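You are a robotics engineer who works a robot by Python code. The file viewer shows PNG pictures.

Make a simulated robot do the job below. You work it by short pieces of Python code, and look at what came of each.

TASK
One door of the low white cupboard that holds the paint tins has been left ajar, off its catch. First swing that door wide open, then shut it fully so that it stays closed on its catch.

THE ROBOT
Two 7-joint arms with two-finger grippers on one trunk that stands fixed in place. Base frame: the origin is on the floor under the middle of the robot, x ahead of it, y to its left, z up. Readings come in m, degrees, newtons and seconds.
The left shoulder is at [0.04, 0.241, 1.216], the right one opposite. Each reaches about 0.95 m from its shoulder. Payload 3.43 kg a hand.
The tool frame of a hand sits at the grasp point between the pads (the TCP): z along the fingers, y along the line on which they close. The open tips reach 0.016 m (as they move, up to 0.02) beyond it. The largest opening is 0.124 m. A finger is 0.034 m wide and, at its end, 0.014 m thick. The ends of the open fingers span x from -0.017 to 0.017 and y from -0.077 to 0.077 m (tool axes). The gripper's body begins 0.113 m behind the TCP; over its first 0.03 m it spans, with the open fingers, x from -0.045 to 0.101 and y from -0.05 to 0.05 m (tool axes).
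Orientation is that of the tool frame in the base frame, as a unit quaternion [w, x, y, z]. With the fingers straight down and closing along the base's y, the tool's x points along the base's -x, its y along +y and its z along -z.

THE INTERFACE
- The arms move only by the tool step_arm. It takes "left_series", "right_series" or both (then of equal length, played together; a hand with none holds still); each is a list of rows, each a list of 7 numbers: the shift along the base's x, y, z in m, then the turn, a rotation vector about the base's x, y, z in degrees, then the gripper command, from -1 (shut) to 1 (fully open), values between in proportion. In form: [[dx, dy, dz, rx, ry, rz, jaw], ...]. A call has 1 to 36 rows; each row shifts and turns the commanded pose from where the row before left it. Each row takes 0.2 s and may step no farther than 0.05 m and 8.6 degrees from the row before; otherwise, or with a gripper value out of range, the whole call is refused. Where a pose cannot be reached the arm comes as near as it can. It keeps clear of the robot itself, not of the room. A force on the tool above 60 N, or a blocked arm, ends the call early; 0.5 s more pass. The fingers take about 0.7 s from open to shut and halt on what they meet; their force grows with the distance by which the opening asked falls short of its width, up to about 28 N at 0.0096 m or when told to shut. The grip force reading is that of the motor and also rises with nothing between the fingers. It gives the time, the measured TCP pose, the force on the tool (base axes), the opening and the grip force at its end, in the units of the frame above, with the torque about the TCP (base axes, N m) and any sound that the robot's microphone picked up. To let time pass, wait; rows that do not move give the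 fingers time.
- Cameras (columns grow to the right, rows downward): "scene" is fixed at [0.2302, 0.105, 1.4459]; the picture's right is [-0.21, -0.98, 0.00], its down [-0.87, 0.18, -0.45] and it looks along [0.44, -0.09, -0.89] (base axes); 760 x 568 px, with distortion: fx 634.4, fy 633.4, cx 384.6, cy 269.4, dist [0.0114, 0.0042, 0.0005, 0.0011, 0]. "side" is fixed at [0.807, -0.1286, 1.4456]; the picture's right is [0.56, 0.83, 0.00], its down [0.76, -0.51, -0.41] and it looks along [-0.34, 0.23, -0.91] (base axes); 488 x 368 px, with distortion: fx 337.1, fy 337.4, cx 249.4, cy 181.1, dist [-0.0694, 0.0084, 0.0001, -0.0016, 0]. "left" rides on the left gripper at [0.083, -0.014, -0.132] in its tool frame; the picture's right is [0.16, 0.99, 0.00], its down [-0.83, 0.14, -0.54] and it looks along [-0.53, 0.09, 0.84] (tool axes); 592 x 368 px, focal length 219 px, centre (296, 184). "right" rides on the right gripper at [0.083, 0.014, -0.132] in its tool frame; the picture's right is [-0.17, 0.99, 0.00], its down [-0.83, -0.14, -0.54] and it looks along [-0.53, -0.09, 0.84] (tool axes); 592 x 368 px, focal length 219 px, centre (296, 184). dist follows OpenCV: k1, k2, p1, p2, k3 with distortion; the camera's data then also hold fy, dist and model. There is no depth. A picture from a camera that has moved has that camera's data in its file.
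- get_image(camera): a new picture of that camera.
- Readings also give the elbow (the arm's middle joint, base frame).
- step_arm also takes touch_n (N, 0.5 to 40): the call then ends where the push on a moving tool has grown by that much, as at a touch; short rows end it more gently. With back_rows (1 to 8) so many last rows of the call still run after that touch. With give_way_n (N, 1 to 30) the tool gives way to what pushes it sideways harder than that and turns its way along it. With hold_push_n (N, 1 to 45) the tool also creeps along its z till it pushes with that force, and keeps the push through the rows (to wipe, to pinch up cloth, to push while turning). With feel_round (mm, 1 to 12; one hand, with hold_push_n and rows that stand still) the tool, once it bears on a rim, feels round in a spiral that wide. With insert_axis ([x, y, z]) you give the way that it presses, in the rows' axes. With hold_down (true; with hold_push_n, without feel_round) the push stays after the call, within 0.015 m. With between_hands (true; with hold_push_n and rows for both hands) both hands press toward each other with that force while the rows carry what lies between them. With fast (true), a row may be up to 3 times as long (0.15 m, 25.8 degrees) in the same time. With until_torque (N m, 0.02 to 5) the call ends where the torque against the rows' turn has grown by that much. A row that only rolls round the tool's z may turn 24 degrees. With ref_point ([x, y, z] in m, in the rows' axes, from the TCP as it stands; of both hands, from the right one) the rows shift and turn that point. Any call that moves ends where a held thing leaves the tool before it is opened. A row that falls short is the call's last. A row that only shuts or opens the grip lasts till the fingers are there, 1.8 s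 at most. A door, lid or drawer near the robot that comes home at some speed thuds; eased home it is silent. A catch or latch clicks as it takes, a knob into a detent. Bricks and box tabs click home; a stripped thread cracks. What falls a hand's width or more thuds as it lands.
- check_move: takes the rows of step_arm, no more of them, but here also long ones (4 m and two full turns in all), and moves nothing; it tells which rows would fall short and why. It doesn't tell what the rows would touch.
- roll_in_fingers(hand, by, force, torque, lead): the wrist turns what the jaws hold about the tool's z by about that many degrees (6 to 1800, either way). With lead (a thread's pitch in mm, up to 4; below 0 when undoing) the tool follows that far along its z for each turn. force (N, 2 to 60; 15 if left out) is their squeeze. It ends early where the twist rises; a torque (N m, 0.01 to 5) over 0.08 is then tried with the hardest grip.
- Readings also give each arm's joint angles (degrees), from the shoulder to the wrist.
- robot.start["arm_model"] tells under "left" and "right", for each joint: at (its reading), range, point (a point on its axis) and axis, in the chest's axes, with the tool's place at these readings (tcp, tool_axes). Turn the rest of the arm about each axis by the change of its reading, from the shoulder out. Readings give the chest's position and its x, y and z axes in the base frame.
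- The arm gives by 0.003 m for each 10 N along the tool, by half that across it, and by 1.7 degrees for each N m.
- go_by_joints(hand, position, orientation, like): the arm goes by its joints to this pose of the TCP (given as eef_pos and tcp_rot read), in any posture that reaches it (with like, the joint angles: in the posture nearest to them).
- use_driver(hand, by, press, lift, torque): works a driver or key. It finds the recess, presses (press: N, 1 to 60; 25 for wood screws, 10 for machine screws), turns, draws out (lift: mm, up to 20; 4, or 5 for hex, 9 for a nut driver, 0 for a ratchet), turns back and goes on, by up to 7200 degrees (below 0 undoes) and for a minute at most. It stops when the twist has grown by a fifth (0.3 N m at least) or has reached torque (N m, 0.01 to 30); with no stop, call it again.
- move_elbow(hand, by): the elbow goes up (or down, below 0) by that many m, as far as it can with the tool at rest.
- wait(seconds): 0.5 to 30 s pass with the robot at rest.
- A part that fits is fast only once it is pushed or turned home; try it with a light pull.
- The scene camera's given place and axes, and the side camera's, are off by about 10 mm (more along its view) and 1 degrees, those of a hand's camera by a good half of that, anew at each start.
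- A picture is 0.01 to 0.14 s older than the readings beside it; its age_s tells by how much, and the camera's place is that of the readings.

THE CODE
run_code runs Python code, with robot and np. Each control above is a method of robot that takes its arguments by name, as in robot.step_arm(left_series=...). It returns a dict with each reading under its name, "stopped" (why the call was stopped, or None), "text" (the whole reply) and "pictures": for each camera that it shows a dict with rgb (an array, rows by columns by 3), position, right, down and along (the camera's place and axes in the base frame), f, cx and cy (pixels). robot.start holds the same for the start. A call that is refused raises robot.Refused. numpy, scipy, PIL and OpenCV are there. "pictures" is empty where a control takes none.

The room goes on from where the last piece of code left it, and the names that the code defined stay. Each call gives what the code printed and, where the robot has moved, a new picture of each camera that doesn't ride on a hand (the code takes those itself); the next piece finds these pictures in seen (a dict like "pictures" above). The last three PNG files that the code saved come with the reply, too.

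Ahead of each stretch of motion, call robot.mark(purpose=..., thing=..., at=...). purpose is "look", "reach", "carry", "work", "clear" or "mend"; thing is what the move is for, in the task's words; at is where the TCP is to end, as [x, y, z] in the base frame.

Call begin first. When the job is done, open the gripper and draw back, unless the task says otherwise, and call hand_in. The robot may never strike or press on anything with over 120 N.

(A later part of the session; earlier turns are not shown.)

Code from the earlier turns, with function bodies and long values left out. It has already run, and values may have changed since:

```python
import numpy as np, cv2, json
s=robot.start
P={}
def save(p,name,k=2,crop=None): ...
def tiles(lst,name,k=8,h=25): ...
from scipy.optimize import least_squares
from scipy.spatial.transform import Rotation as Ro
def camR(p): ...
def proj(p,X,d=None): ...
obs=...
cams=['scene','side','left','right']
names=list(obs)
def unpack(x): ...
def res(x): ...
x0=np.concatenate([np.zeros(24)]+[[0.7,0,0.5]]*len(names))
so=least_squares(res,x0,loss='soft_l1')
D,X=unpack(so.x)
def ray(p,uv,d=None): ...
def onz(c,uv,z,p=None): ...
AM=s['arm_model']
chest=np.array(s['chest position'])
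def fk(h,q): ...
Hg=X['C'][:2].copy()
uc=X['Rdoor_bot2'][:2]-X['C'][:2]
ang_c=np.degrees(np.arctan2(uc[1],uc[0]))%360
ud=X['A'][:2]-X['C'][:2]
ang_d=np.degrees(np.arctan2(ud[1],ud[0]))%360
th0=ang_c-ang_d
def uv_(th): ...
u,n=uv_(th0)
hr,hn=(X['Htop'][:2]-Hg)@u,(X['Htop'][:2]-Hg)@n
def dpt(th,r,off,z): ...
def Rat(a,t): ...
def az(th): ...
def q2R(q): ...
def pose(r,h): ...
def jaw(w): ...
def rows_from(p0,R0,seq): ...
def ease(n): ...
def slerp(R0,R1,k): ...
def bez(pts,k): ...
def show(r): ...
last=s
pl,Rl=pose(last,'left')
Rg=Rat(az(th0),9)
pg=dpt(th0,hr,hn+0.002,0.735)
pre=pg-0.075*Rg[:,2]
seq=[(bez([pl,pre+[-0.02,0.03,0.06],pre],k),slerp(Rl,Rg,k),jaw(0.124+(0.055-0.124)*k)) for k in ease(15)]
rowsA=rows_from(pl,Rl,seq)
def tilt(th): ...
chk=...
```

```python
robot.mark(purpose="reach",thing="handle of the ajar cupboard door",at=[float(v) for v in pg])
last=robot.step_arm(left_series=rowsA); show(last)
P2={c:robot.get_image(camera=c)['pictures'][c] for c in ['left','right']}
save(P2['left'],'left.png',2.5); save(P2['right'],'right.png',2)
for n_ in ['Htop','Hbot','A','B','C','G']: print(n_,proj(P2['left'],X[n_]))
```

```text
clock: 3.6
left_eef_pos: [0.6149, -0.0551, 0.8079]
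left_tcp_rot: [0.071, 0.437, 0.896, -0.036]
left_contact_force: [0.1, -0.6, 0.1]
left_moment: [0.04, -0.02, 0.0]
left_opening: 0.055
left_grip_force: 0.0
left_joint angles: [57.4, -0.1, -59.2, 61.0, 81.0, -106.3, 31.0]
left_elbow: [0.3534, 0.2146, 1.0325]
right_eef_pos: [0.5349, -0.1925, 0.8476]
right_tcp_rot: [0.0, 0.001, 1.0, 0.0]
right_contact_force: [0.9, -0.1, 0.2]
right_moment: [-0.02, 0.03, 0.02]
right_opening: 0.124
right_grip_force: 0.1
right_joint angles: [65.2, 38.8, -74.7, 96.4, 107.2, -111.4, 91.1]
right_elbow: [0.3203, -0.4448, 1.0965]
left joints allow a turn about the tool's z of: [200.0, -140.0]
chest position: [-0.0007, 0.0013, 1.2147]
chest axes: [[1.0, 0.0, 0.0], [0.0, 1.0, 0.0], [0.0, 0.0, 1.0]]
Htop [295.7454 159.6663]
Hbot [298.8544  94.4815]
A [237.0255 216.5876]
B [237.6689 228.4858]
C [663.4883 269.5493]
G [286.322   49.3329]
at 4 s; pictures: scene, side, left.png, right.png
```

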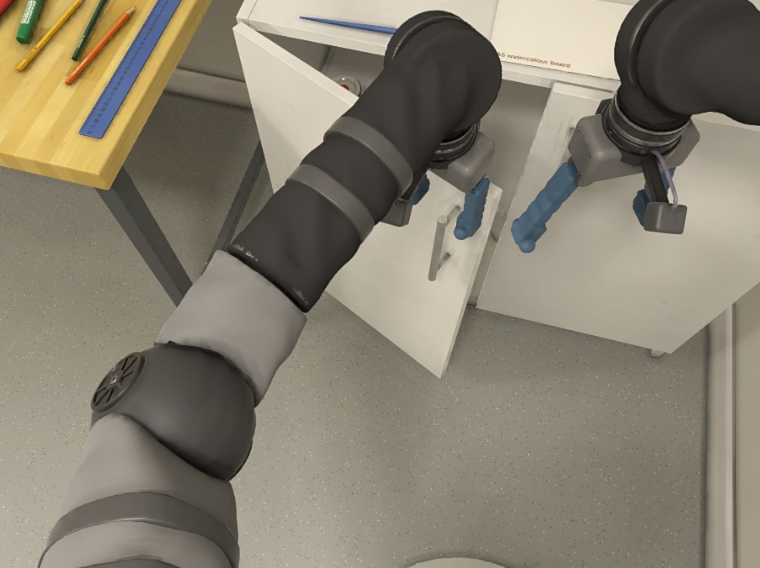

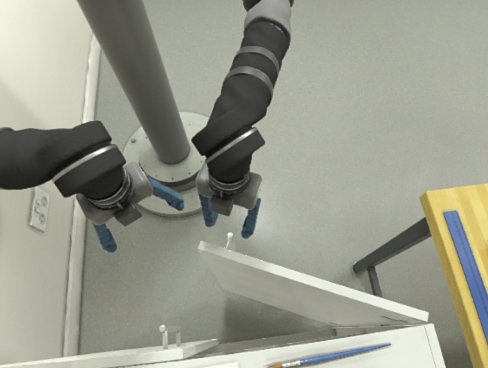

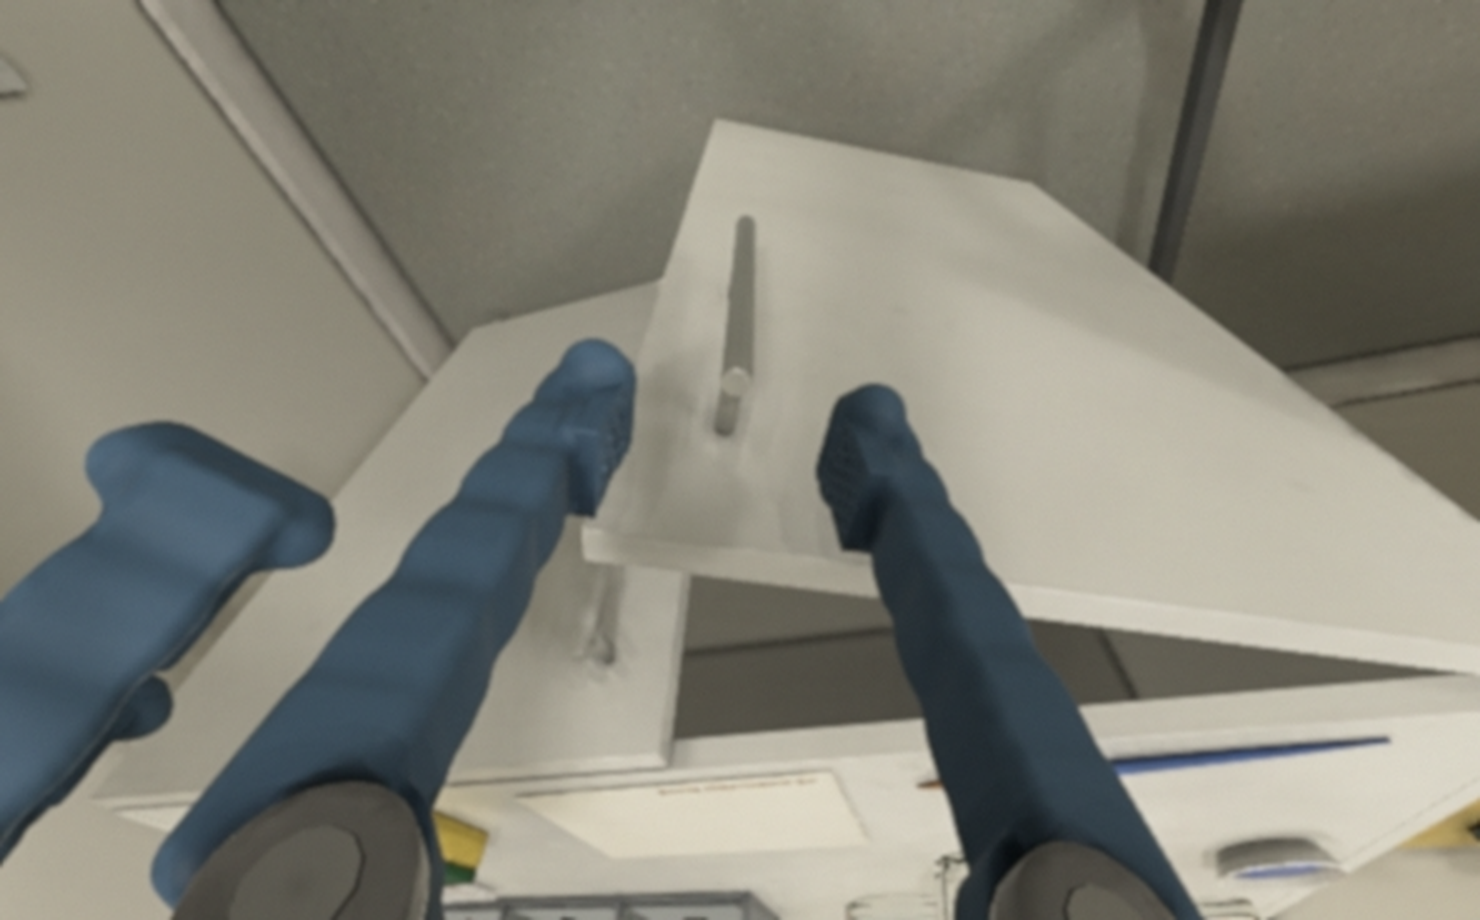

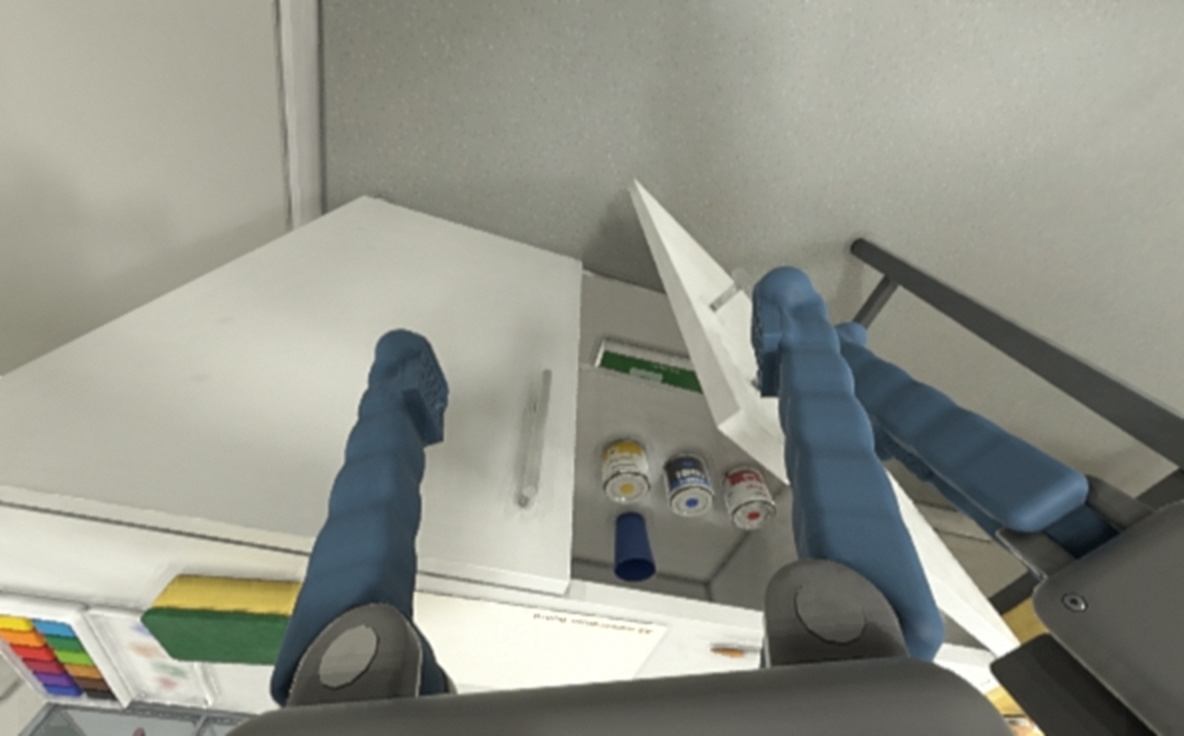

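```python
P['left2']=P2['left']
add={'Htop':(736,381),'Hbot':(746,222),'A':(583,528),'B':(584,560),'G':(716,119),'dbot_hinge':(1033,183),'Rdoor_bot2':(473,329),'Rdoor_in':(668,766),'brushend':(1390,740),'brushtip':(919,785)}
for k_,v in add.items(): obs[k_]['left2']=(v[0]/2.5,v[1]/2.5)
obs['dbot_hinge'].pop('left',None)
R21=camR(P['left2']).T@camR(P['left'])
def unpack(x):
    D={c:x[6*i:6*i+6] for i,c in enumerate(cams)}
    e=x[-6:]
    D['left2']=np.concatenate([R21@D['left'][:3],R21@D['left'][3:]])+e
    return D,{n:x[24+3*i:27+3*i] for i,n in enumerate(names)}
def res2(x): return np.concatenate([res(x),x[-6:-3]/0.001,x[-3:]/np.radians(0.15)])
so2=least_squares(res2,np.concatenate([so.x,np.zeros(6)]),loss='soft_l1'); D,X=unpack(so2.x)
for n in names: print(n,X[n],{c:np.round(proj(P[c],X[n],D[c])-np.array(uv)+0.5,1) for c,uv in obs[n].items()})
for c in D: print(c,D[c][:3],np.degrees(D[c][3:]))
Hg=X['C'][:2].copy()
uc=X['Rdoor_bot2'][:2]-X['C'][:2]; ang_c=np.degrees(np.arctan2(uc[1],uc[0]))%360
ud=X['A'][:2]-X['C'][:2]; ang_d=np.degrees(np.arctan2(ud[1],ud[0]))%360
th0=ang_c-ang_d; u,n=uv_(th0); hr,hn=(X['Htop'][:2]-Hg)@u,(X['Htop'][:2]-Hg)@n; print(Hg,ang_c,th0,hr,hn)
pl,Rl=pose(last,'left'); print('handle top in tool',Rl.T@(X['Htop']-pl))
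tiles([(P2['left'],(295,155)),(seen['side'],(230,228)),(seen['scene'],(452,222))],'t.png',k=7,h=35)
for c,p in [('left2',P2['left']),('side',seen['side']),('scene',seen['scene'])]:
    print(c,[proj(p,pl+Rl@np.array([0,sg*0.034,0.012]),D[c]) for sg in (-1,1)])
```

```text
A [ 0.6165 -0.1182  0.7993] {'scene': array([ 0.1, -0.1]), 'side': array([ 0.2, -0.3]), 'right': array([0., 0.]), 'left2': array([-0.1,  0. ])}
B [ 0.627  -0.1313  0.7998] {'scene': array([ 0.2, -0.4]), 'side': array([0.3, 0. ]), 'right': array([-0. , -0.6]), 'left2': array([ 0.1, -0. ])}
C [0.9671 0.1565 0.7994] {'scene': array([ 0.3, -0. ]), 'side': array([-0.1, -0.1]), 'right': array([-0.2,  0.1]), 'left': array([0.9, 0.2])}
D [0.9777 0.1437 0.7997] {'scene': array([-0.2,  0.1]), 'side': array([ 0.3, -0.1]), 'right': array([-0.2,  0. ]), 'left': array([-0.4, -0.3])}
cabcorner [0.9865 0.1492 0.8008] {'scene': array([-0.2,  0.4]), 'side': array([0.3, 0.2]), 'right': array([0.1, 0.4]), 'left': array([-0.6, -0.4])}
Htop [ 0.6277 -0.0602  0.756 ] {'scene': array([-0.2, -0.1]), 'side': array([-0.1, -0.2]), 'left': array([ 0. , -0.8]), 'left2': array([0.1, 0.3])}
Hbot [ 0.6275 -0.0601  0.5878] {'scene': array([-0. ,  0.1]), 'left': array([ 0. , -0.1]), 'left2': array([0. , 0.3])}
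G [ 0.6164 -0.1182  0.0814] {'scene': array([-0.1, -0.4]), 'left': array([0.2, 0.1]), 'right': array([-0.9, -0. ]), 'left2': array([-0.1, -0.4])}
Rdoor_out [ 0.765  -0.2439  0.7989] {'scene': array([0.7, 0.5]), 'side': array([0.3, 0.1]), 'right': array([0.1, 0.6])}
Rdoor_in [ 0.7781 -0.2514  0.7997] {'scene': array([-0.3,  0.1]), 'side': array([-0.2,  0. ]), 'right': array([-0.2,  0. ]), 'left2': array([0. , 0.1])}
Rdoor_bot [ 0.7649 -0.2443  0.0795] {'scene': array([0.1, 0.1]), 'right': array([0.2, 0.5]), 'side': array([ 0.9, -0.4])}
Rdoor_bot2 [ 0.5612 -0.6396  0.0841] {'scene': array([0.1, 0.2]), 'right': array([ 0.1, -0.1]), 'left': array([-0.3,  0.4]), 'left2': array([ 0.4, -0.2])}
RHtop [ 0.7088 -0.2672  0.7607] {'side': array([-1.5,  0.2]), 'right': array([ 0.9, -0.1])}
tab_top [0.793  0.3632 0.749 ] {'side': array([-0.3,  0.2]), 'left': array([0.2, 0.1])}
tab_bot [0.7936 0.3637 0.7119] {'side': array([-0.3,  0.2]), 'left': array([0.3, 0.2])}
leg [0.8603 0.3816 0.0049] {'scene': array([ 0.2, -0. ]), 'side': array([0. , 0.3]), 'left': array([0.2, 0.5]), 'right': array([ 0.2, -0.8])}
tin_y [ 0.9825 -0.2069  0.5217] {'scene': array([ 0., -0.]), 'right': array([ 0., -0.])}
tin_b [ 1.0322 -0.1086  0.5218] {'scene': array([ 0. , -0.1]), 'right': array([ 0.1, -0.1])}
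brushend [0.9643 0.0612 0.8035] {'scene': array([ 0. , -0.4]), 'side': array([-0.2, -0.1]), 'left2': array([ 0.1, -0.2])}
brushtip [ 0.8714 -0.1418  0.8073] {'scene': array([-0.4,  0.1]), 'left': array([0. , 0.2]), 'right': array([-0.2,  0.1]), 'left2': array([-0.3,  0. ])}
dbot_hinge [0.9716 0.1581 0.0744] {'scene': array([-0.1, -0.2]), 'left2': array([-0.2, -0.2])}
scene [ 0.0047  0.0073 -0.0063] [-0.7577  0.088  -0.8971]
side [-0.0046 -0.0015 -0.0019] [-0.03   -0.2462  0.0306]
left [ 0.0065  0.0076 -0.0046] [ 0.0783 -0.0119  0.2141]
right [0.0017 0.0026 0.008 ] [ 0.3559 -0.4498  0.0538]
left2 [ 0.0107 -0.0016 -0.0034] [0.0194 0.0832 0.2377]
[0.9671 0.1565] 242.98549602155978 24.90522416163958 0.40083374170160657 0.03878062882998933
handle top in tool [-0.0035  0.007   0.0531]
left2 [array([237.2695, 162.716 ]), array([330.6384, 176.7558])]
side [array([210.9304, 218.2291]), array([243.1079, 228.4182])]
scene [array([467.7223, 225.1975]), array([422.2141, 194.5569])]
at 4 s; pictures: t.png
```

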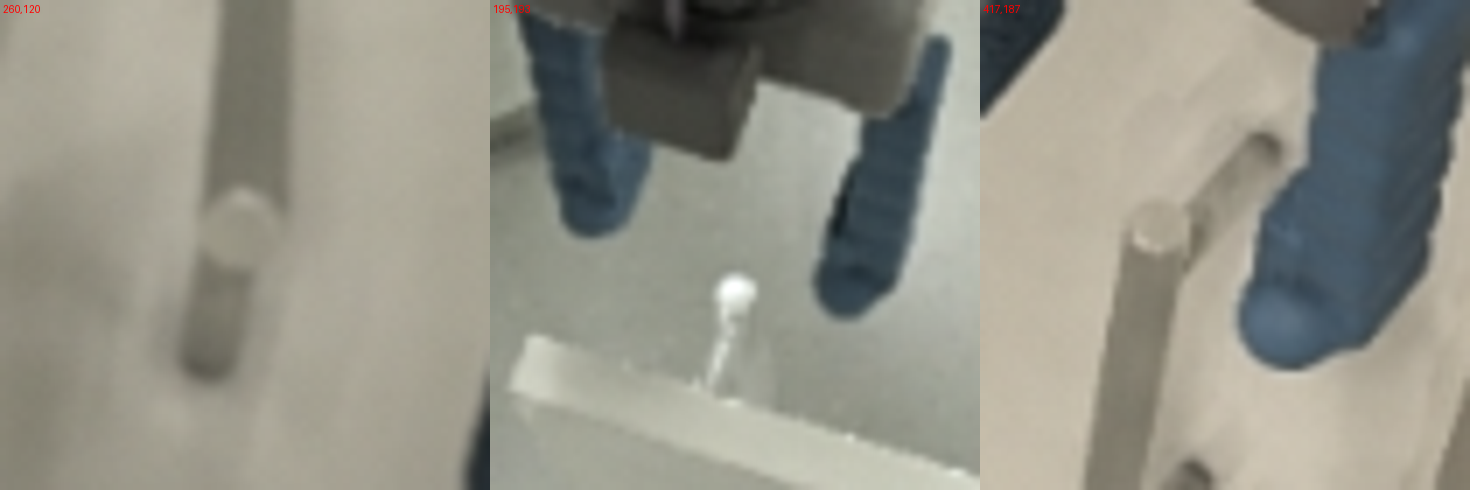

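```python
P['scene2']=seen['scene']; P['side2']=seen['side']
tiles([(P['left'],(181,145)),(P['left'],(397,178)),(P['left2'],(239,150)),(P['left2'],(350,165)),
(P['right'],(201,178)),(P['right'],(391,147)),(P['scene'],(236,315)),(P['scene'],(80,347)),
(P['scene'],(527,244)),(P['side'],(300,104)),(P['side'],(179,203)),(P['side'],(110,245))],'t.png',k=8,h=25)
```

```text
at 4 s; pictures: t.png
```

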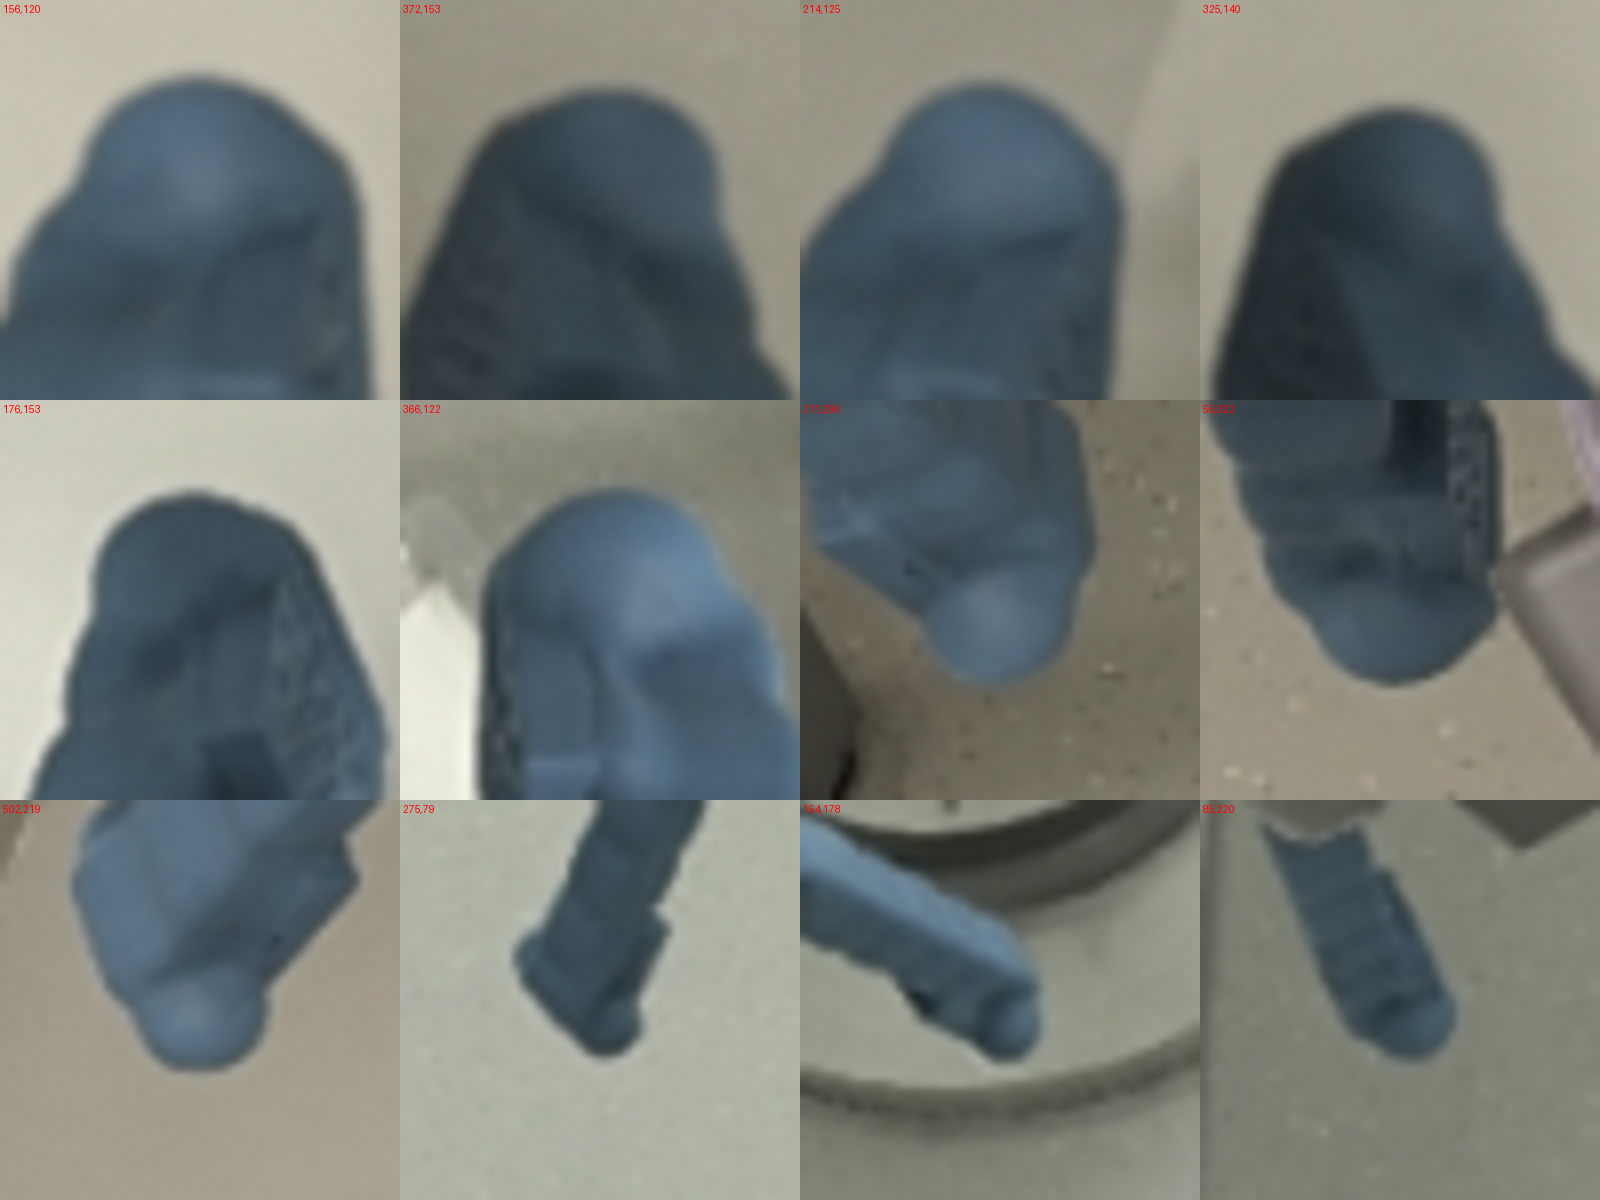

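```python
# (camera, readings, hand, sign x, sign y, pixel)
FT=[('left',s,'left',1,-1,(156+200/8,120+195/8)),('left',s,'left',1,1,(372+212/8,153+195/8)),
('left2',last,'left',1,-1,(214+188/8,125+193/8)),('left2',last,'left',1,1,(325+198/8,140+207/8)),
('right',s,'right',1,-1,(176+198/8,153+197/8)),('right',s,'right',1,1,(366+215/8,122+200/8)),
('scene',s,'left',1,-1,(211+197/8,290+212/8)),('scene',s,'left',1,1,(55+195/8,322+203/8)),
('scene',s,'right',1,1,(502+200/8,219+208/8)),('scene',last,'left',1,-1,(417+310/7,187+320/7)),
('side',s,'left',-1,-1,(275+205/8,79+222/8)),('side',s,'right',-1,1,(154+202/8,178+225/8)),('side',s,'right',-1,-1,(85+212/8,220+220/8)),
('side',last,'left',-1,-1,(195+100/7,193+207/7)),('side',last,'left',-1,1,(195+355/7,193+289/7)),
('left2',last,'right',1,1,(122/2.5,466/2.5)),('left2',last,'right',-1,1,(300/2.5,530/2.5))]
def ftres(x,l):
    D,_=unpack(x); r=[]
    for c,rd,h,sx,sy,uv in FT:
        p,R=pose(rd,h); w=rd[h+'_opening']; big=w>0.1
        q=p+R@np.array([sx*l[0],sy*(w/2+(l[1] if big else l[3])),l[2] if big else l[4]])
        r+=list((proj(P[c],q,D[c])-np.array(uv)+0.5)/(1.0 if c in('scene','side') else 1.5))
    return np.array(r)
l0=np.array([0.011,0.007,0.009,0.007,0.012])
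def res3(y): return np.concatenate([res2(y[:-5]),ftres(y[:-5],y[-5:]),(y[-5:]-l0)/0.004])
so3=least_squares(res3,np.concatenate([so2.x,l0]),loss='soft_l1',f_scale=2); D,X=unpack(so3.x[:-5]); print(so3.x[-5:],np.round(ftres(so3.x[:-5],so3.x[-5:]),1))
for n in names: print(n,X[n],{c:np.round(proj(P[c],X[n],D[c])-np.array(uv)+0.5,1) for c,uv in obs[n].items()})
for c in D: print(c,D[c][:3],np.degrees(D[c][3:]))
Hg=X['C'][:2].copy()
uc=X['Rdoor_bot2'][:2]-X['C'][:2]; ang_c=np.degrees(np.arctan2(uc[1],uc[0]))%360
ud=X['A'][:2]-X['C'][:2]; ang_d=np.degrees(np.arctan2(ud[1],ud[0]))%360
th0=ang_c-ang_d; u,n=uv_(th0); hr,hn=(X['Htop'][:2]-Hg)@u,(X['Htop'][:2]-Hg)@n; print(Hg,ang_c,th0,hr,hn)
pl,Rl=pose(last,'left'); print('handle top in tool',Rl.T@(X['Htop']-pl))
```

```text
[0.0139 0.0096 0.0059 0.0103 0.0097] [ 0.2  0.5  0.3  0.3 -0.7 -0.5 -0.3 -0.3 -0.7 -1.7 -0.  -1.7  0.1 -0.7  0.   0.6  0.2  0.5 -0.4 -0.6  1.8 -0.   0.9  0.   0.2  0.5 -0.3  0.3 -0.3 -0.1  2.6
 -0.3 -3.4  2. ]
A [ 0.6138 -0.1221  0.7946] {'scene': array([ 0.1, -0. ]), 'side': array([ 0.1, -0.4]), 'right': array([0.1, 0.5]), 'left2': array([-0.2, -0.2])}
B [ 0.6243 -0.1353  0.795 ] {'scene': array([ 0.3, -0.3]), 'side': array([ 0.3, -0. ]), 'right': array([-0. , -0.2]), 'left2': array([ 0. , -0.2])}
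C [0.9674 0.1509 0.7949] {'scene': array([ 0.3, -0. ]), 'side': array([-0.2, -0.2]), 'right': array([-0.3,  0.1]), 'left': array([0.9, 0.3])}
D [0.978  0.1381 0.7951] {'scene': array([-0.2,  0.1]), 'side': array([ 0.3, -0.2]), 'right': array([-0.4,  0. ]), 'left': array([-0.3, -0.2])}
cabcorner [0.9869 0.1436 0.7964] {'scene': array([-0.2,  0.3]), 'side': array([0.2, 0.1]), 'right': array([-0. ,  0.4]), 'left': array([-0.4, -0.3])}
Htop [ 0.6255 -0.064   0.7514] {'scene': array([-0.2, -0.2]), 'side': array([-0.1, -0.3]), 'left': array([-0. , -1.1]), 'left2': array([0.2, 0.4])}
Hbot [ 0.6253 -0.0638  0.5829] {'scene': array([-0.1,  0. ]), 'left': array([ 0.1, -0.2]), 'left2': array([0. , 0.4])}
G [ 0.6136 -0.122   0.0755] {'scene': array([-0.2, -0.4]), 'left': array([0.2, 0. ]), 'right': array([-0.7, -0. ]), 'left2': array([-0.3, -0.3])}
Rdoor_out [ 0.762  -0.2494  0.794 ] {'scene': array([0.7, 0.6]), 'side': array([0.2, 0.1]), 'right': array([0.2, 0.7])}
Rdoor_in [ 0.7753 -0.2571  0.7947] {'scene': array([-0.3,  0.1]), 'side': array([-0.3,  0.1]), 'right': array([-0.1,  0.1]), 'left2': array([-0. ,  0.1])}
Rdoor_bot [ 0.7618 -0.2499  0.0731] {'scene': array([0.2, 0.2]), 'right': array([0.2, 0.5]), 'side': array([ 1.1, -0.3])}
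Rdoor_bot2 [ 0.5552 -0.646   0.0754] {'scene': array([0.1, 0.3]), 'right': array([0.2, 0.1]), 'left': array([-0.3,  0.2]), 'left2': array([ 0.3, -0.1])}
RHtop [ 0.7057 -0.2724  0.7549] {'side': array([-1.4,  0.3]), 'right': array([ 1.1, -0.1])}
tab_top [0.7944 0.359  0.7445] {'side': array([-0.3,  0.2]), 'left': array([0.3, 0.2])}
tab_bot [0.7949 0.3595 0.7074] {'side': array([-0.4,  0.2]), 'left': array([0.3, 0.2])}
leg [0.8606 0.376  0.0022] {'scene': array([ 0.4, -0.1]), 'side': array([0.1, 0.1]), 'left': array([-0. ,  0.6]), 'right': array([ 0.5, -0.8])}
tin_y [ 0.9811 -0.2141  0.5156] {'scene': array([ 0., -0.]), 'right': array([ 0., -0.])}
tin_b [ 1.0313 -0.1157  0.5161] {'scene': array([ 0. , -0.1]), 'right': array([ 0. , -0.1])}
brushend [0.9641 0.0554 0.7988] {'scene': array([-0. , -0.4]), 'side': array([-0.3, -0.1]), 'left2': array([ 0.1, -0.2])}
brushtip [ 0.8697 -0.1477  0.8025] {'scene': array([-0.4,  0.1]), 'left': array([-0. ,  0.2]), 'right': array([-0.2,  0. ]), 'left2': array([-0.3,  0. ])}
dbot_hinge [0.9686 0.152  0.0744] {'scene': array([-0.1, -0.2]), 'left2': array([-0.2, -0.2])}
scene [ 0.0023  0.0072 -0.0091] [-0.7781  0.0681 -1.3168]
side [-0.0056 -0.0062 -0.0043] [-0.0769 -0.1674 -0.3566]
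left [ 0.0067  0.0052 -0.0084] [ 0.1117  0.032  -0.1485]
right [-0.0031 -0.0002  0.0039] [ 0.3337 -0.5195 -0.3802]
left2 [ 0.0088 -0.005  -0.0077] [ 0.064   0.08   -0.1307]
[0.9674 0.1509] 242.64506934230667 24.98390353651186 0.4019418350591036 0.03883661475177371
handle top in tool [-0.0044  0.003   0.0579]
at 4 s; pictures: none, as the robot has not moved
```

```python
ZG=0.730
Rg=Rat(az(th0),9); pg=dpt(th0,hr,hn+0.001,ZG)
pl,Rl=pose(last,'left')
seq=[(pl+(pg-pl)*k,slerp(Rl,Rg,k),jaw(0.055+(0.036-0.055)*k)) for k in ease(7)]
JG=jaw(0.005)
seq+=[(pg,Rg,JG)]*3
robot.mark(purpose="reach",thing="handle of the ajar cupboard door",at=[float(v) for v in pg])
last=robot.step_arm(left_series=rows_from(pl,Rl,seq)); show(last); print(pg)
pl,Rl=pose(last,'left'); print('force in tool',Rl.T@np.array(last['left_contact_force']))
save(robot.get_image(camera='left')['pictures']['left'],'left.png',2.5)
```

```text
clock: 6.7
left_eef_pos: [0.6264, -0.0623, 0.7294]
left_tcp_rot: [0.069, 0.436, 0.896, -0.032]
left_contact_force: [-1.0, -1.3, 0.8]
left_mean force: [-1.06, -0.4, -0.08]
left_moment: [-0.02, 0.02, -0.03]
left_opening: 0.0122
left_grip_force: 18.6
left_joint angles: [55.5, -6.1, -60.9, 44.0, 72.1, -90.9, 17.8]
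left_elbow: [0.3477, 0.1743, 1.0232]
right_eef_pos: [0.5349, -0.1926, 0.8477]
right_tcp_rot: [0.0, 0.001, 1.0, 0.0]
right_contact_force: [0.6, -0.2, 0.3]
right_mean force: [0.26, -0.35, -0.38]
right_moment: [0.0, 0.01, 0.0]
right_opening: 0.124
right_grip_force: 0.2
right_joint angles: [65.2, 38.8, -74.7, 96.4, 107.2, -111.4, 91.1]
right_elbow: [0.3203, -0.4448, 1.0965]
left joints allow a turn about the tool's z of: [190.0, -160.0]
chest position: [-0.0007, 0.0013, 1.2147]
chest axes: [[1.0, 0.0, 0.0], [0.0, 1.0, 0.0], [0.0, 0.0, 1.0]]
[ 0.6249 -0.0632  0.73  ]
force in tool [-0.5229 -1.5869 -0.7336]
at 7 s; pictures: scene, side, left.png
```

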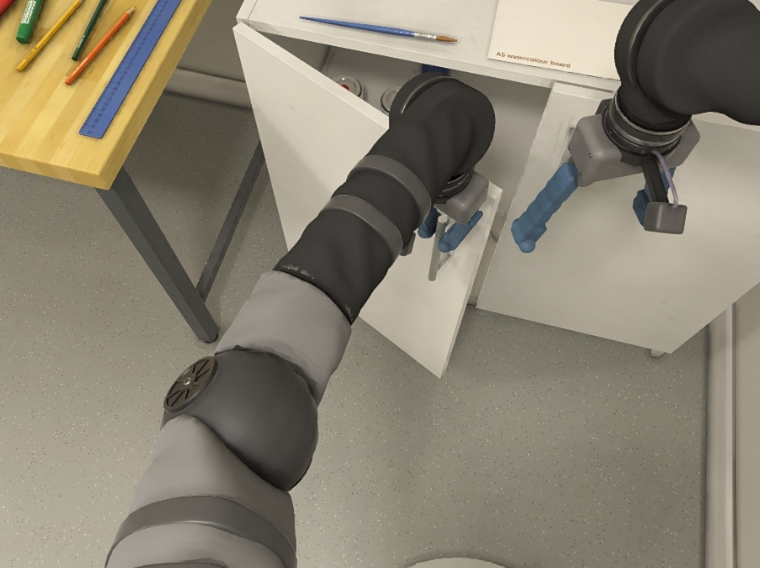

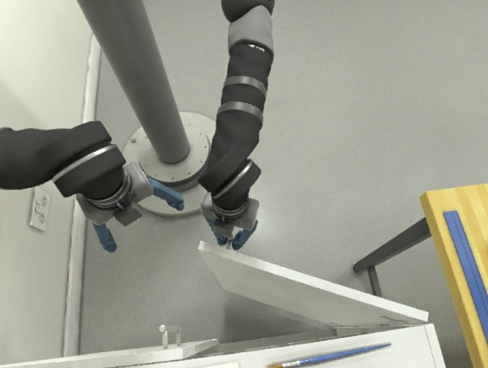

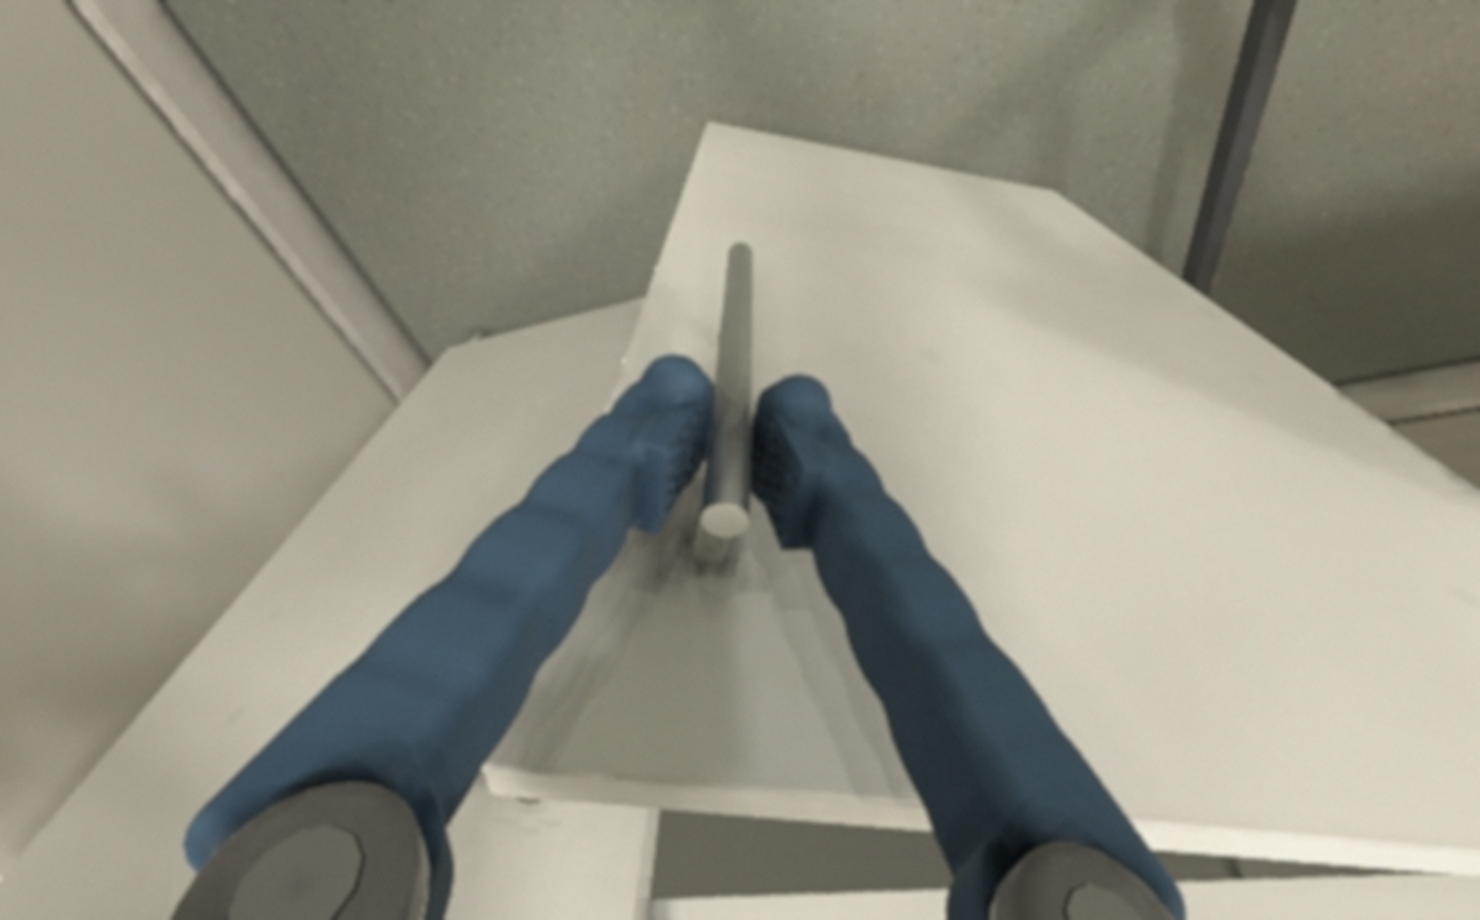

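```python
pl,Rl=pose(last,'left'); u,n=uv_(th0); gr,gn=(pl[:2]-Hg)@u,(pl[:2]-Hg)@n; ZG=pl[2]; print(gr,gn)
def tilt(th): return np.interp(th,[25,40,86],[8.7,8.7,-3])
def door_angle(p):
    d=p[:2]-Hg; return ang_c-np.degrees(np.arctan2(d[1],d[0]))%360-np.degrees(np.arctan2(gn,gr))
def arc(tha,thb,n_,e=True):
    ks=ease(n_) if e else np.arange(1,n_+1)/n_
    return [(dpt(tha+(thb-tha)*k,gr,gn,ZG),Rat(az(tha+(thb-tha)*k),tilt(tha+(thb-tha)*k)),JG) for k in ks]
seq=arc(th0,86,22)
robot.mark(purpose="work",thing="cupboard door, swing it wide open",at=[float(v) for v in dpt(99,gr,gn,ZG)])
last=robot.step_arm(left_series=rows_from(pl,Rl,seq),give_way_n=8); show(last)
pl,Rl=pose(last,'left'); print('planned',seq[-1][0],'angle',door_angle(pl),'radius',np.linalg.norm(pl[:2]-Hg),np.hypot(gr,gn),'force in tool',Rl.T@np.array(last['left_contact_force']),'rot err',np.degrees(Ro.from_matrix(seq[-1][1].T@Rl).as_rotvec()))
save(robot.get_image(camera='left')['pictures']['left'],'left.png',2.5)
```

```text
0.4001987870229715 0.03962368031140975
clock: 11.7
left_eef_pos: [0.6146, 0.3481, 0.7294]
left_tcp_rot: [-0.015, 0.836, 0.548, 0.019]
left_contact_force: [-4.1, 1.7, 0.7]
left_moment: [0.0, -0.04, -0.05]
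left_opening: 0.0122
left_grip_force: 19.2
left_joint angles: [49.8, 34.7, -54.7, 63.9, 85.7, -101.3, -61.1]
left_elbow: [0.2936, 0.4284, 1.0253]
right_eef_pos: [0.5349, -0.1925, 0.8478]
right_tcp_rot: [0.0, 0.001, 1.0, 0.0]
right_contact_force: [0.5, 1.1, -0.2]
right_moment: [0.0, -0.05, -0.02]
right_opening: 0.124
right_grip_force: 0.0
right_joint angles: [65.2, 38.8, -74.7, 96.4, 107.2, -111.3, 91.1]
right_elbow: [0.3203, -0.4448, 1.0965]
left joints allow a turn about the tool's z of: [110.0, -230.0]
chest position: [-0.0008, 0.0014, 1.2147]
chest axes: [[1.0, 0.0, 0.0001], [0.0, 1.0, -0.0001], [-0.0001, 0.0001, 1.0]]
planned [0.6157 0.3459 0.7294] angle 86.19859140469256 radius 0.4042165587005826 0.4021555733495167 force in tool [-0.0433 -4.4408 -0.684 ] rot err [ 0.2361 -0.2359  0.1614]
at 12 s; pictures: scene, side, left.png
```

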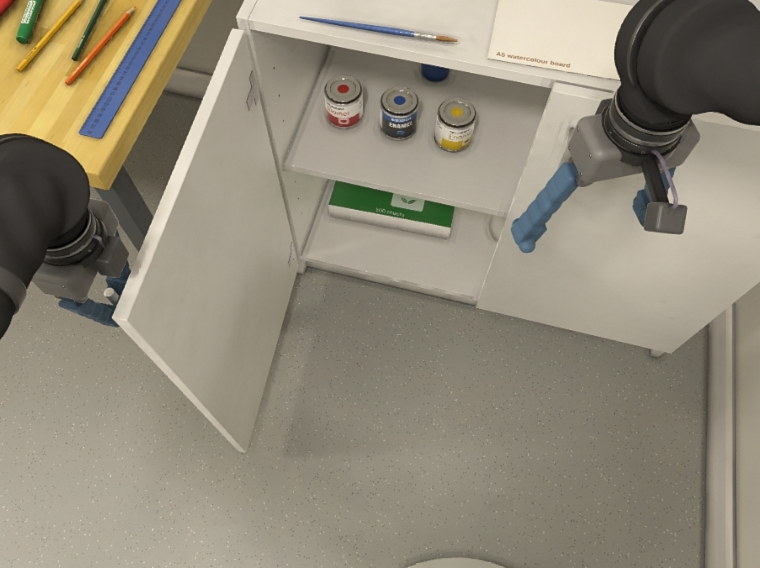

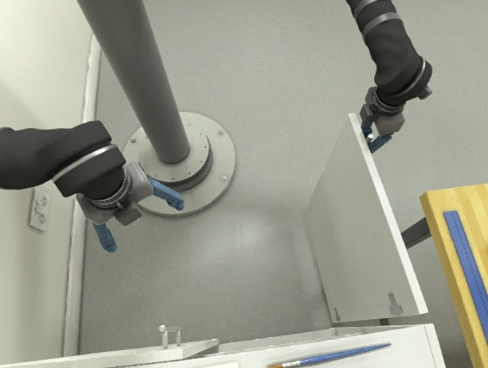

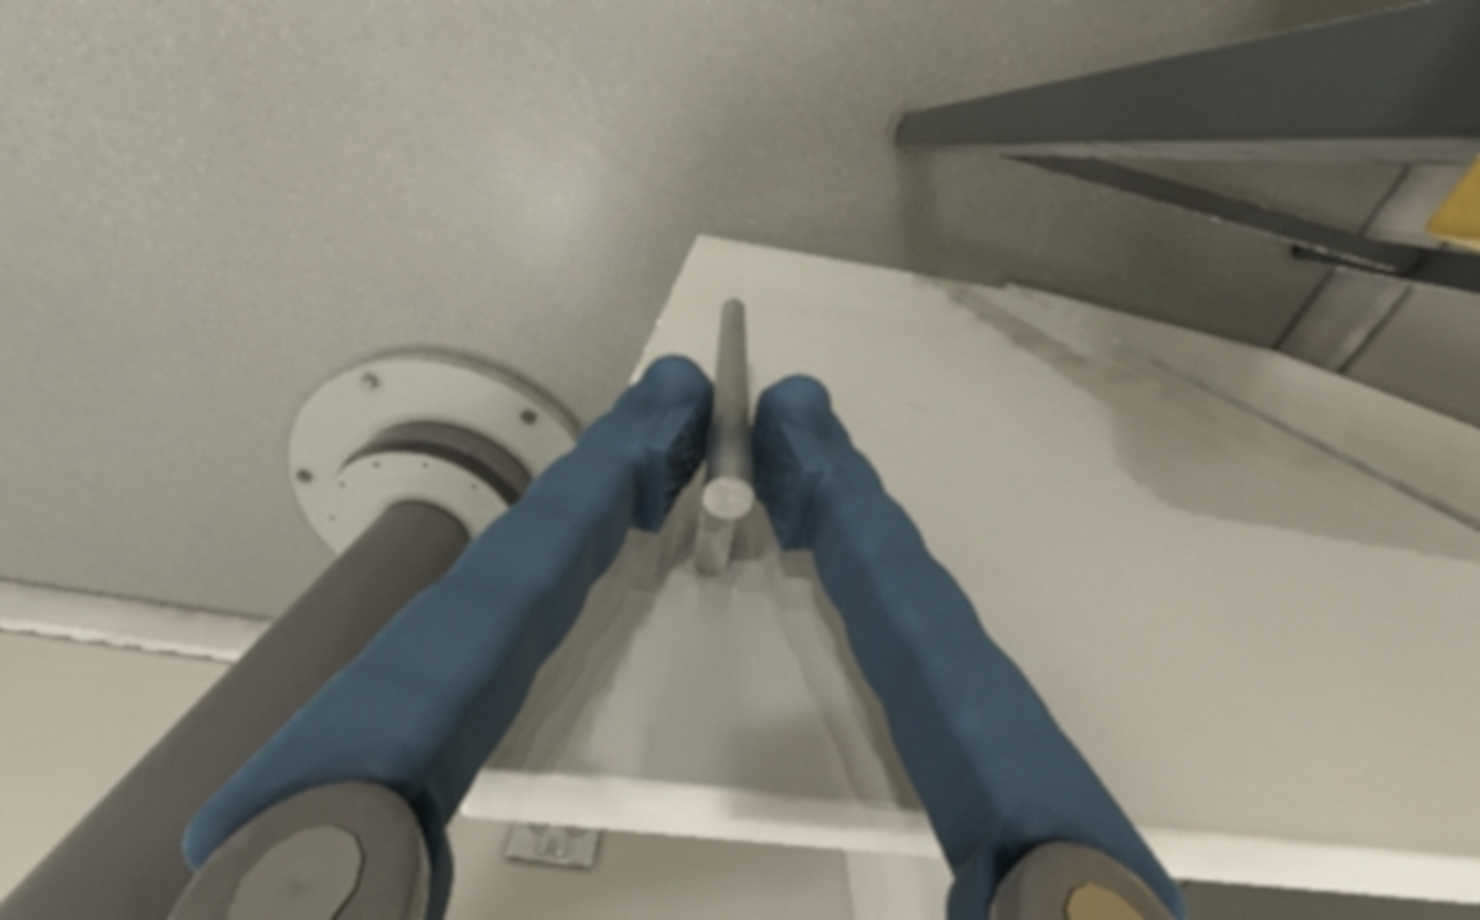

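```python
pl,Rl=pose(last,'left')
e1=(dpt(th0,gr,gn,ZG)[:2]-Hg); r0=np.linalg.norm(e1); e1/=r0
e2=pl[:2]-Hg; r2=np.linalg.norm(e2); e2/=r2
Hg=Hg+np.linalg.solve(np.array([e1,e2]),[0,r2+0.0007-r0]); print('hinge',Hg)
tha=door_angle(pl); print(tha)
seq=arc(tha,99,8,e=False)
last=robot.step_arm(left_series=rows_from(pl,Rl,seq),touch_n=9); show(last)
pl,Rl=pose(last,'left'); print('planned',seq[-1][0],'angle',door_angle(pl),'radius',np.linalg.norm(pl[:2]-Hg),np.hypot(gr,gn),'force in tool',Rl.T@np.array(last['left_contact_force']))
save(robot.get_image(camera='left')['pictures']['left'],'left.png',2.5)
```

```text
hinge [0.9658 0.1535]
85.98209418225892
clock: 15.8
left_eef_pos: [0.6663, 0.4219, 0.7292]
left_tcp_rot: [-0.011, 0.892, 0.451, 0.022]
left_contact_force: [-3.6, 3.1, 0.4]
left_moment: [0.01, 0.02, -0.09]
left_opening: 0.0122
left_grip_force: 18.7
left_joint angles: [58.4, 27.8, -52.2, 34.4, 82.1, -92.0, -97.8]
left_elbow: [0.336, 0.3913, 1.0549]
right_eef_pos: [0.5348, -0.1925, 0.8478]
right_tcp_rot: [0.0, 0.001, 1.0, 0.0]
right_contact_force: [0.3, -0.5, -0.6]
right_moment: [-0.04, 0.0, 0.01]
right_opening: 0.124
right_grip_force: 0.1
right_joint angles: [65.2, 38.8, -74.7, 96.4, 107.2, -111.4, 91.1]
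right_elbow: [0.3203, -0.4448, 1.0965]
left joints allow a turn about the tool's z of: [70.0, -270.0]
chest position: [-0.0009, 0.0014, 1.2147]
chest axes: [[1.0, 0.0, 0.0001], [0.0, 1.0, -0.0001], [-0.0001, 0.0001, 1.0]]
planned [0.6669 0.4227 0.7294] angle 98.85831390126296 radius 0.402117930230913 0.4021555733495167 force in tool [ 0.3817 -4.7369 -0.3827]
at 16 s; pictures: scene, side, left.png
```

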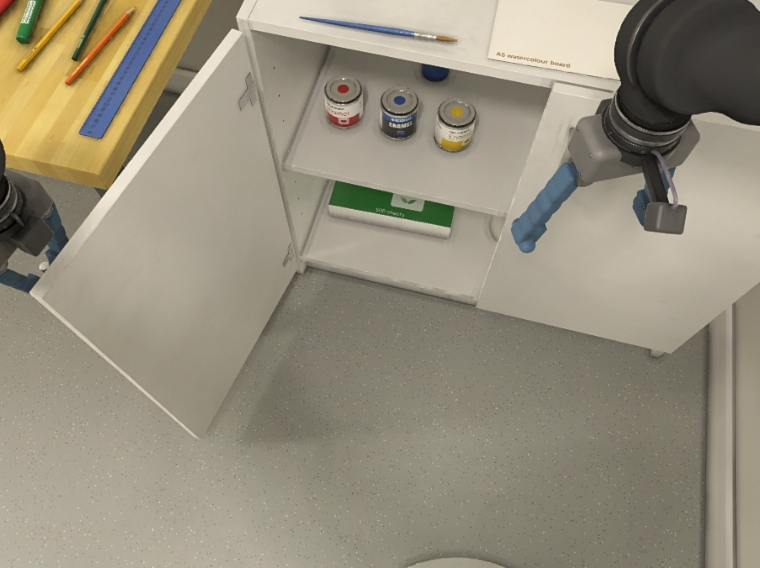

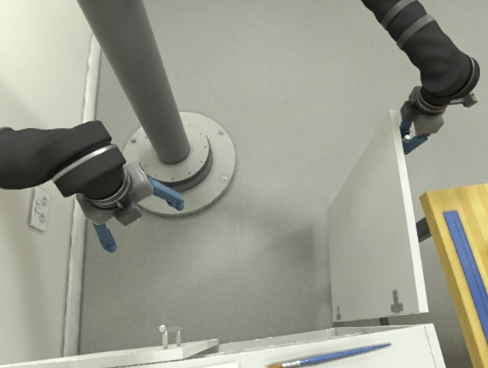

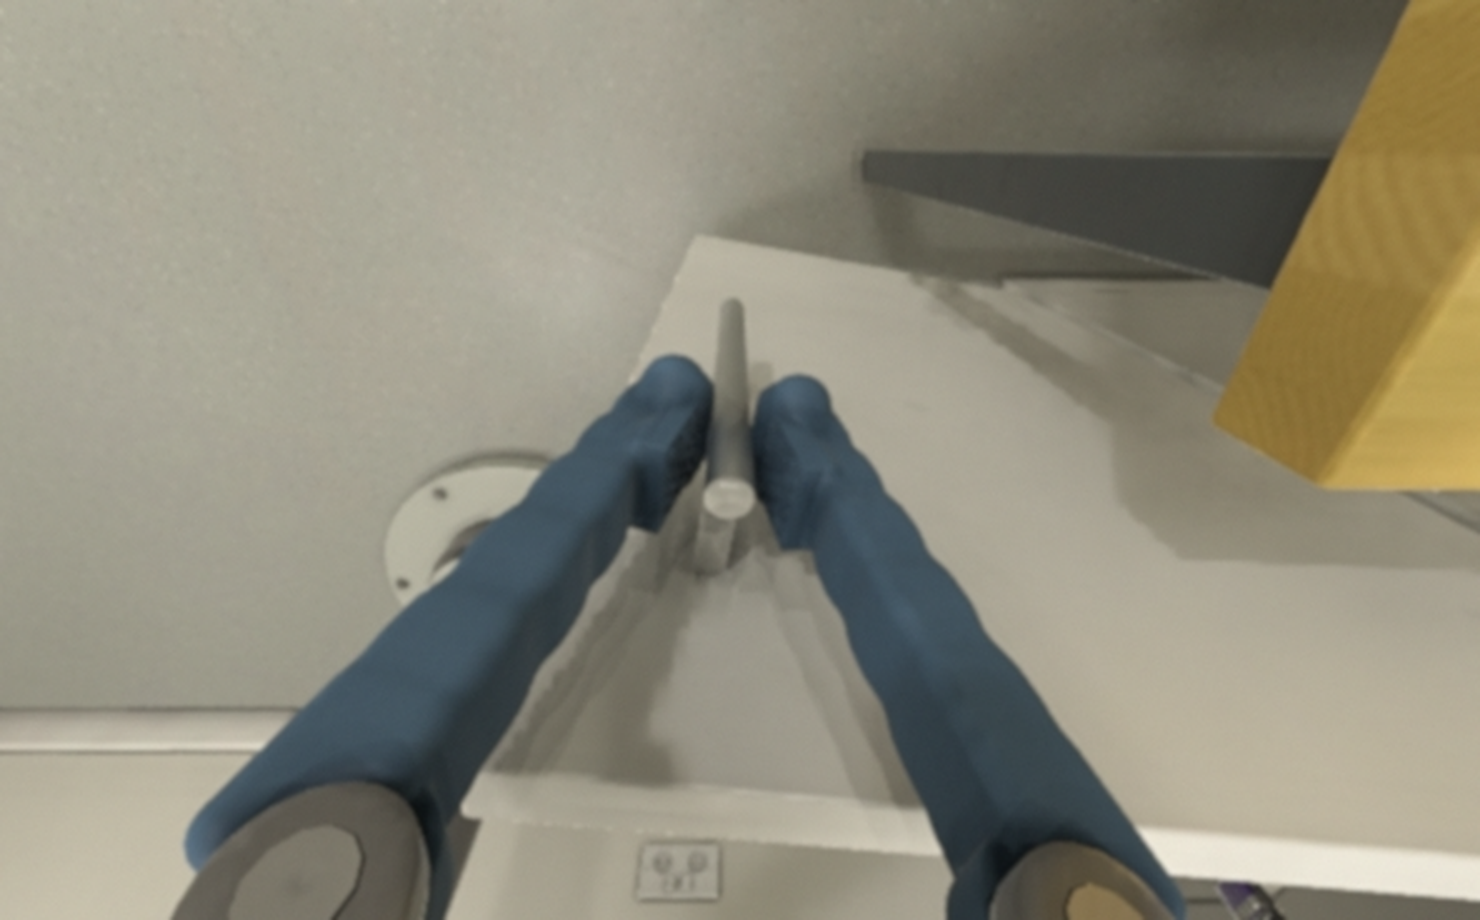

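```python
pl,Rl=pose(last,'left'); tha=door_angle(pl)
seq=arc(tha,25,25)
robot.mark(purpose="work",thing="cupboard door, swing it toward shut",at=[float(v) for v in seq[-1][0]])
last=robot.step_arm(left_series=rows_from(pl,Rl,seq),give_way_n=8); show(last)
pl,Rl=pose(last,'left'); print('planned',seq[-1][0],'angle',door_angle(pl),'radius',np.linalg.norm(pl[:2]-Hg),np.hypot(gr,gn),'force in tool',Rl.T@np.array(last['left_contact_force']))
save(robot.get_image(camera='left')['pictures']['left'],'left.png',2)
```

```text
clock: 21.5
left_eef_pos: [0.6243, -0.0608, 0.7286]
left_tcp_rot: [0.067, 0.442, 0.894, -0.032]
left_contact_force: [-2.7, -2.2, -0.1]
left_moment: [0.01, -0.05, -0.04]
left_opening: 0.0122
left_grip_force: 16.6
left_joint angles: [55.1, -6.2, -59.6, 44.1, 71.5, -91.7, 17.1]
left_elbow: [0.3438, 0.174, 1.0224]
right_eef_pos: [0.5349, -0.1926, 0.8477]
right_tcp_rot: [0.0, 0.001, 1.0, 0.0]
right_contact_force: [0.3, -0.1, 0.4]
right_moment: [0.02, -0.02, -0.02]
right_opening: 0.124
right_grip_force: 0.1
right_joint angles: [65.2, 38.8, -74.7, 96.4, 107.2, -111.3, 91.1]
right_elbow: [0.3203, -0.4448, 1.0965]
left joints allow a turn about the tool's z of: [190.0, -160.0]
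chest position: [-0.0008, 0.0012, 1.2147]
chest axes: [[1.0, 0.0, 0.0001], [0.0, 1.0, 0.0], [-0.0001, 0.0, 1.0]]
planned [ 0.6247 -0.0595  0.7294] angle 24.875144612227587 radius 0.40314204121090624 0.4021555733495167 force in tool [-0.0933 -3.4813  0.108 ]
at 21 s; pictures: scene, side, left.png
```

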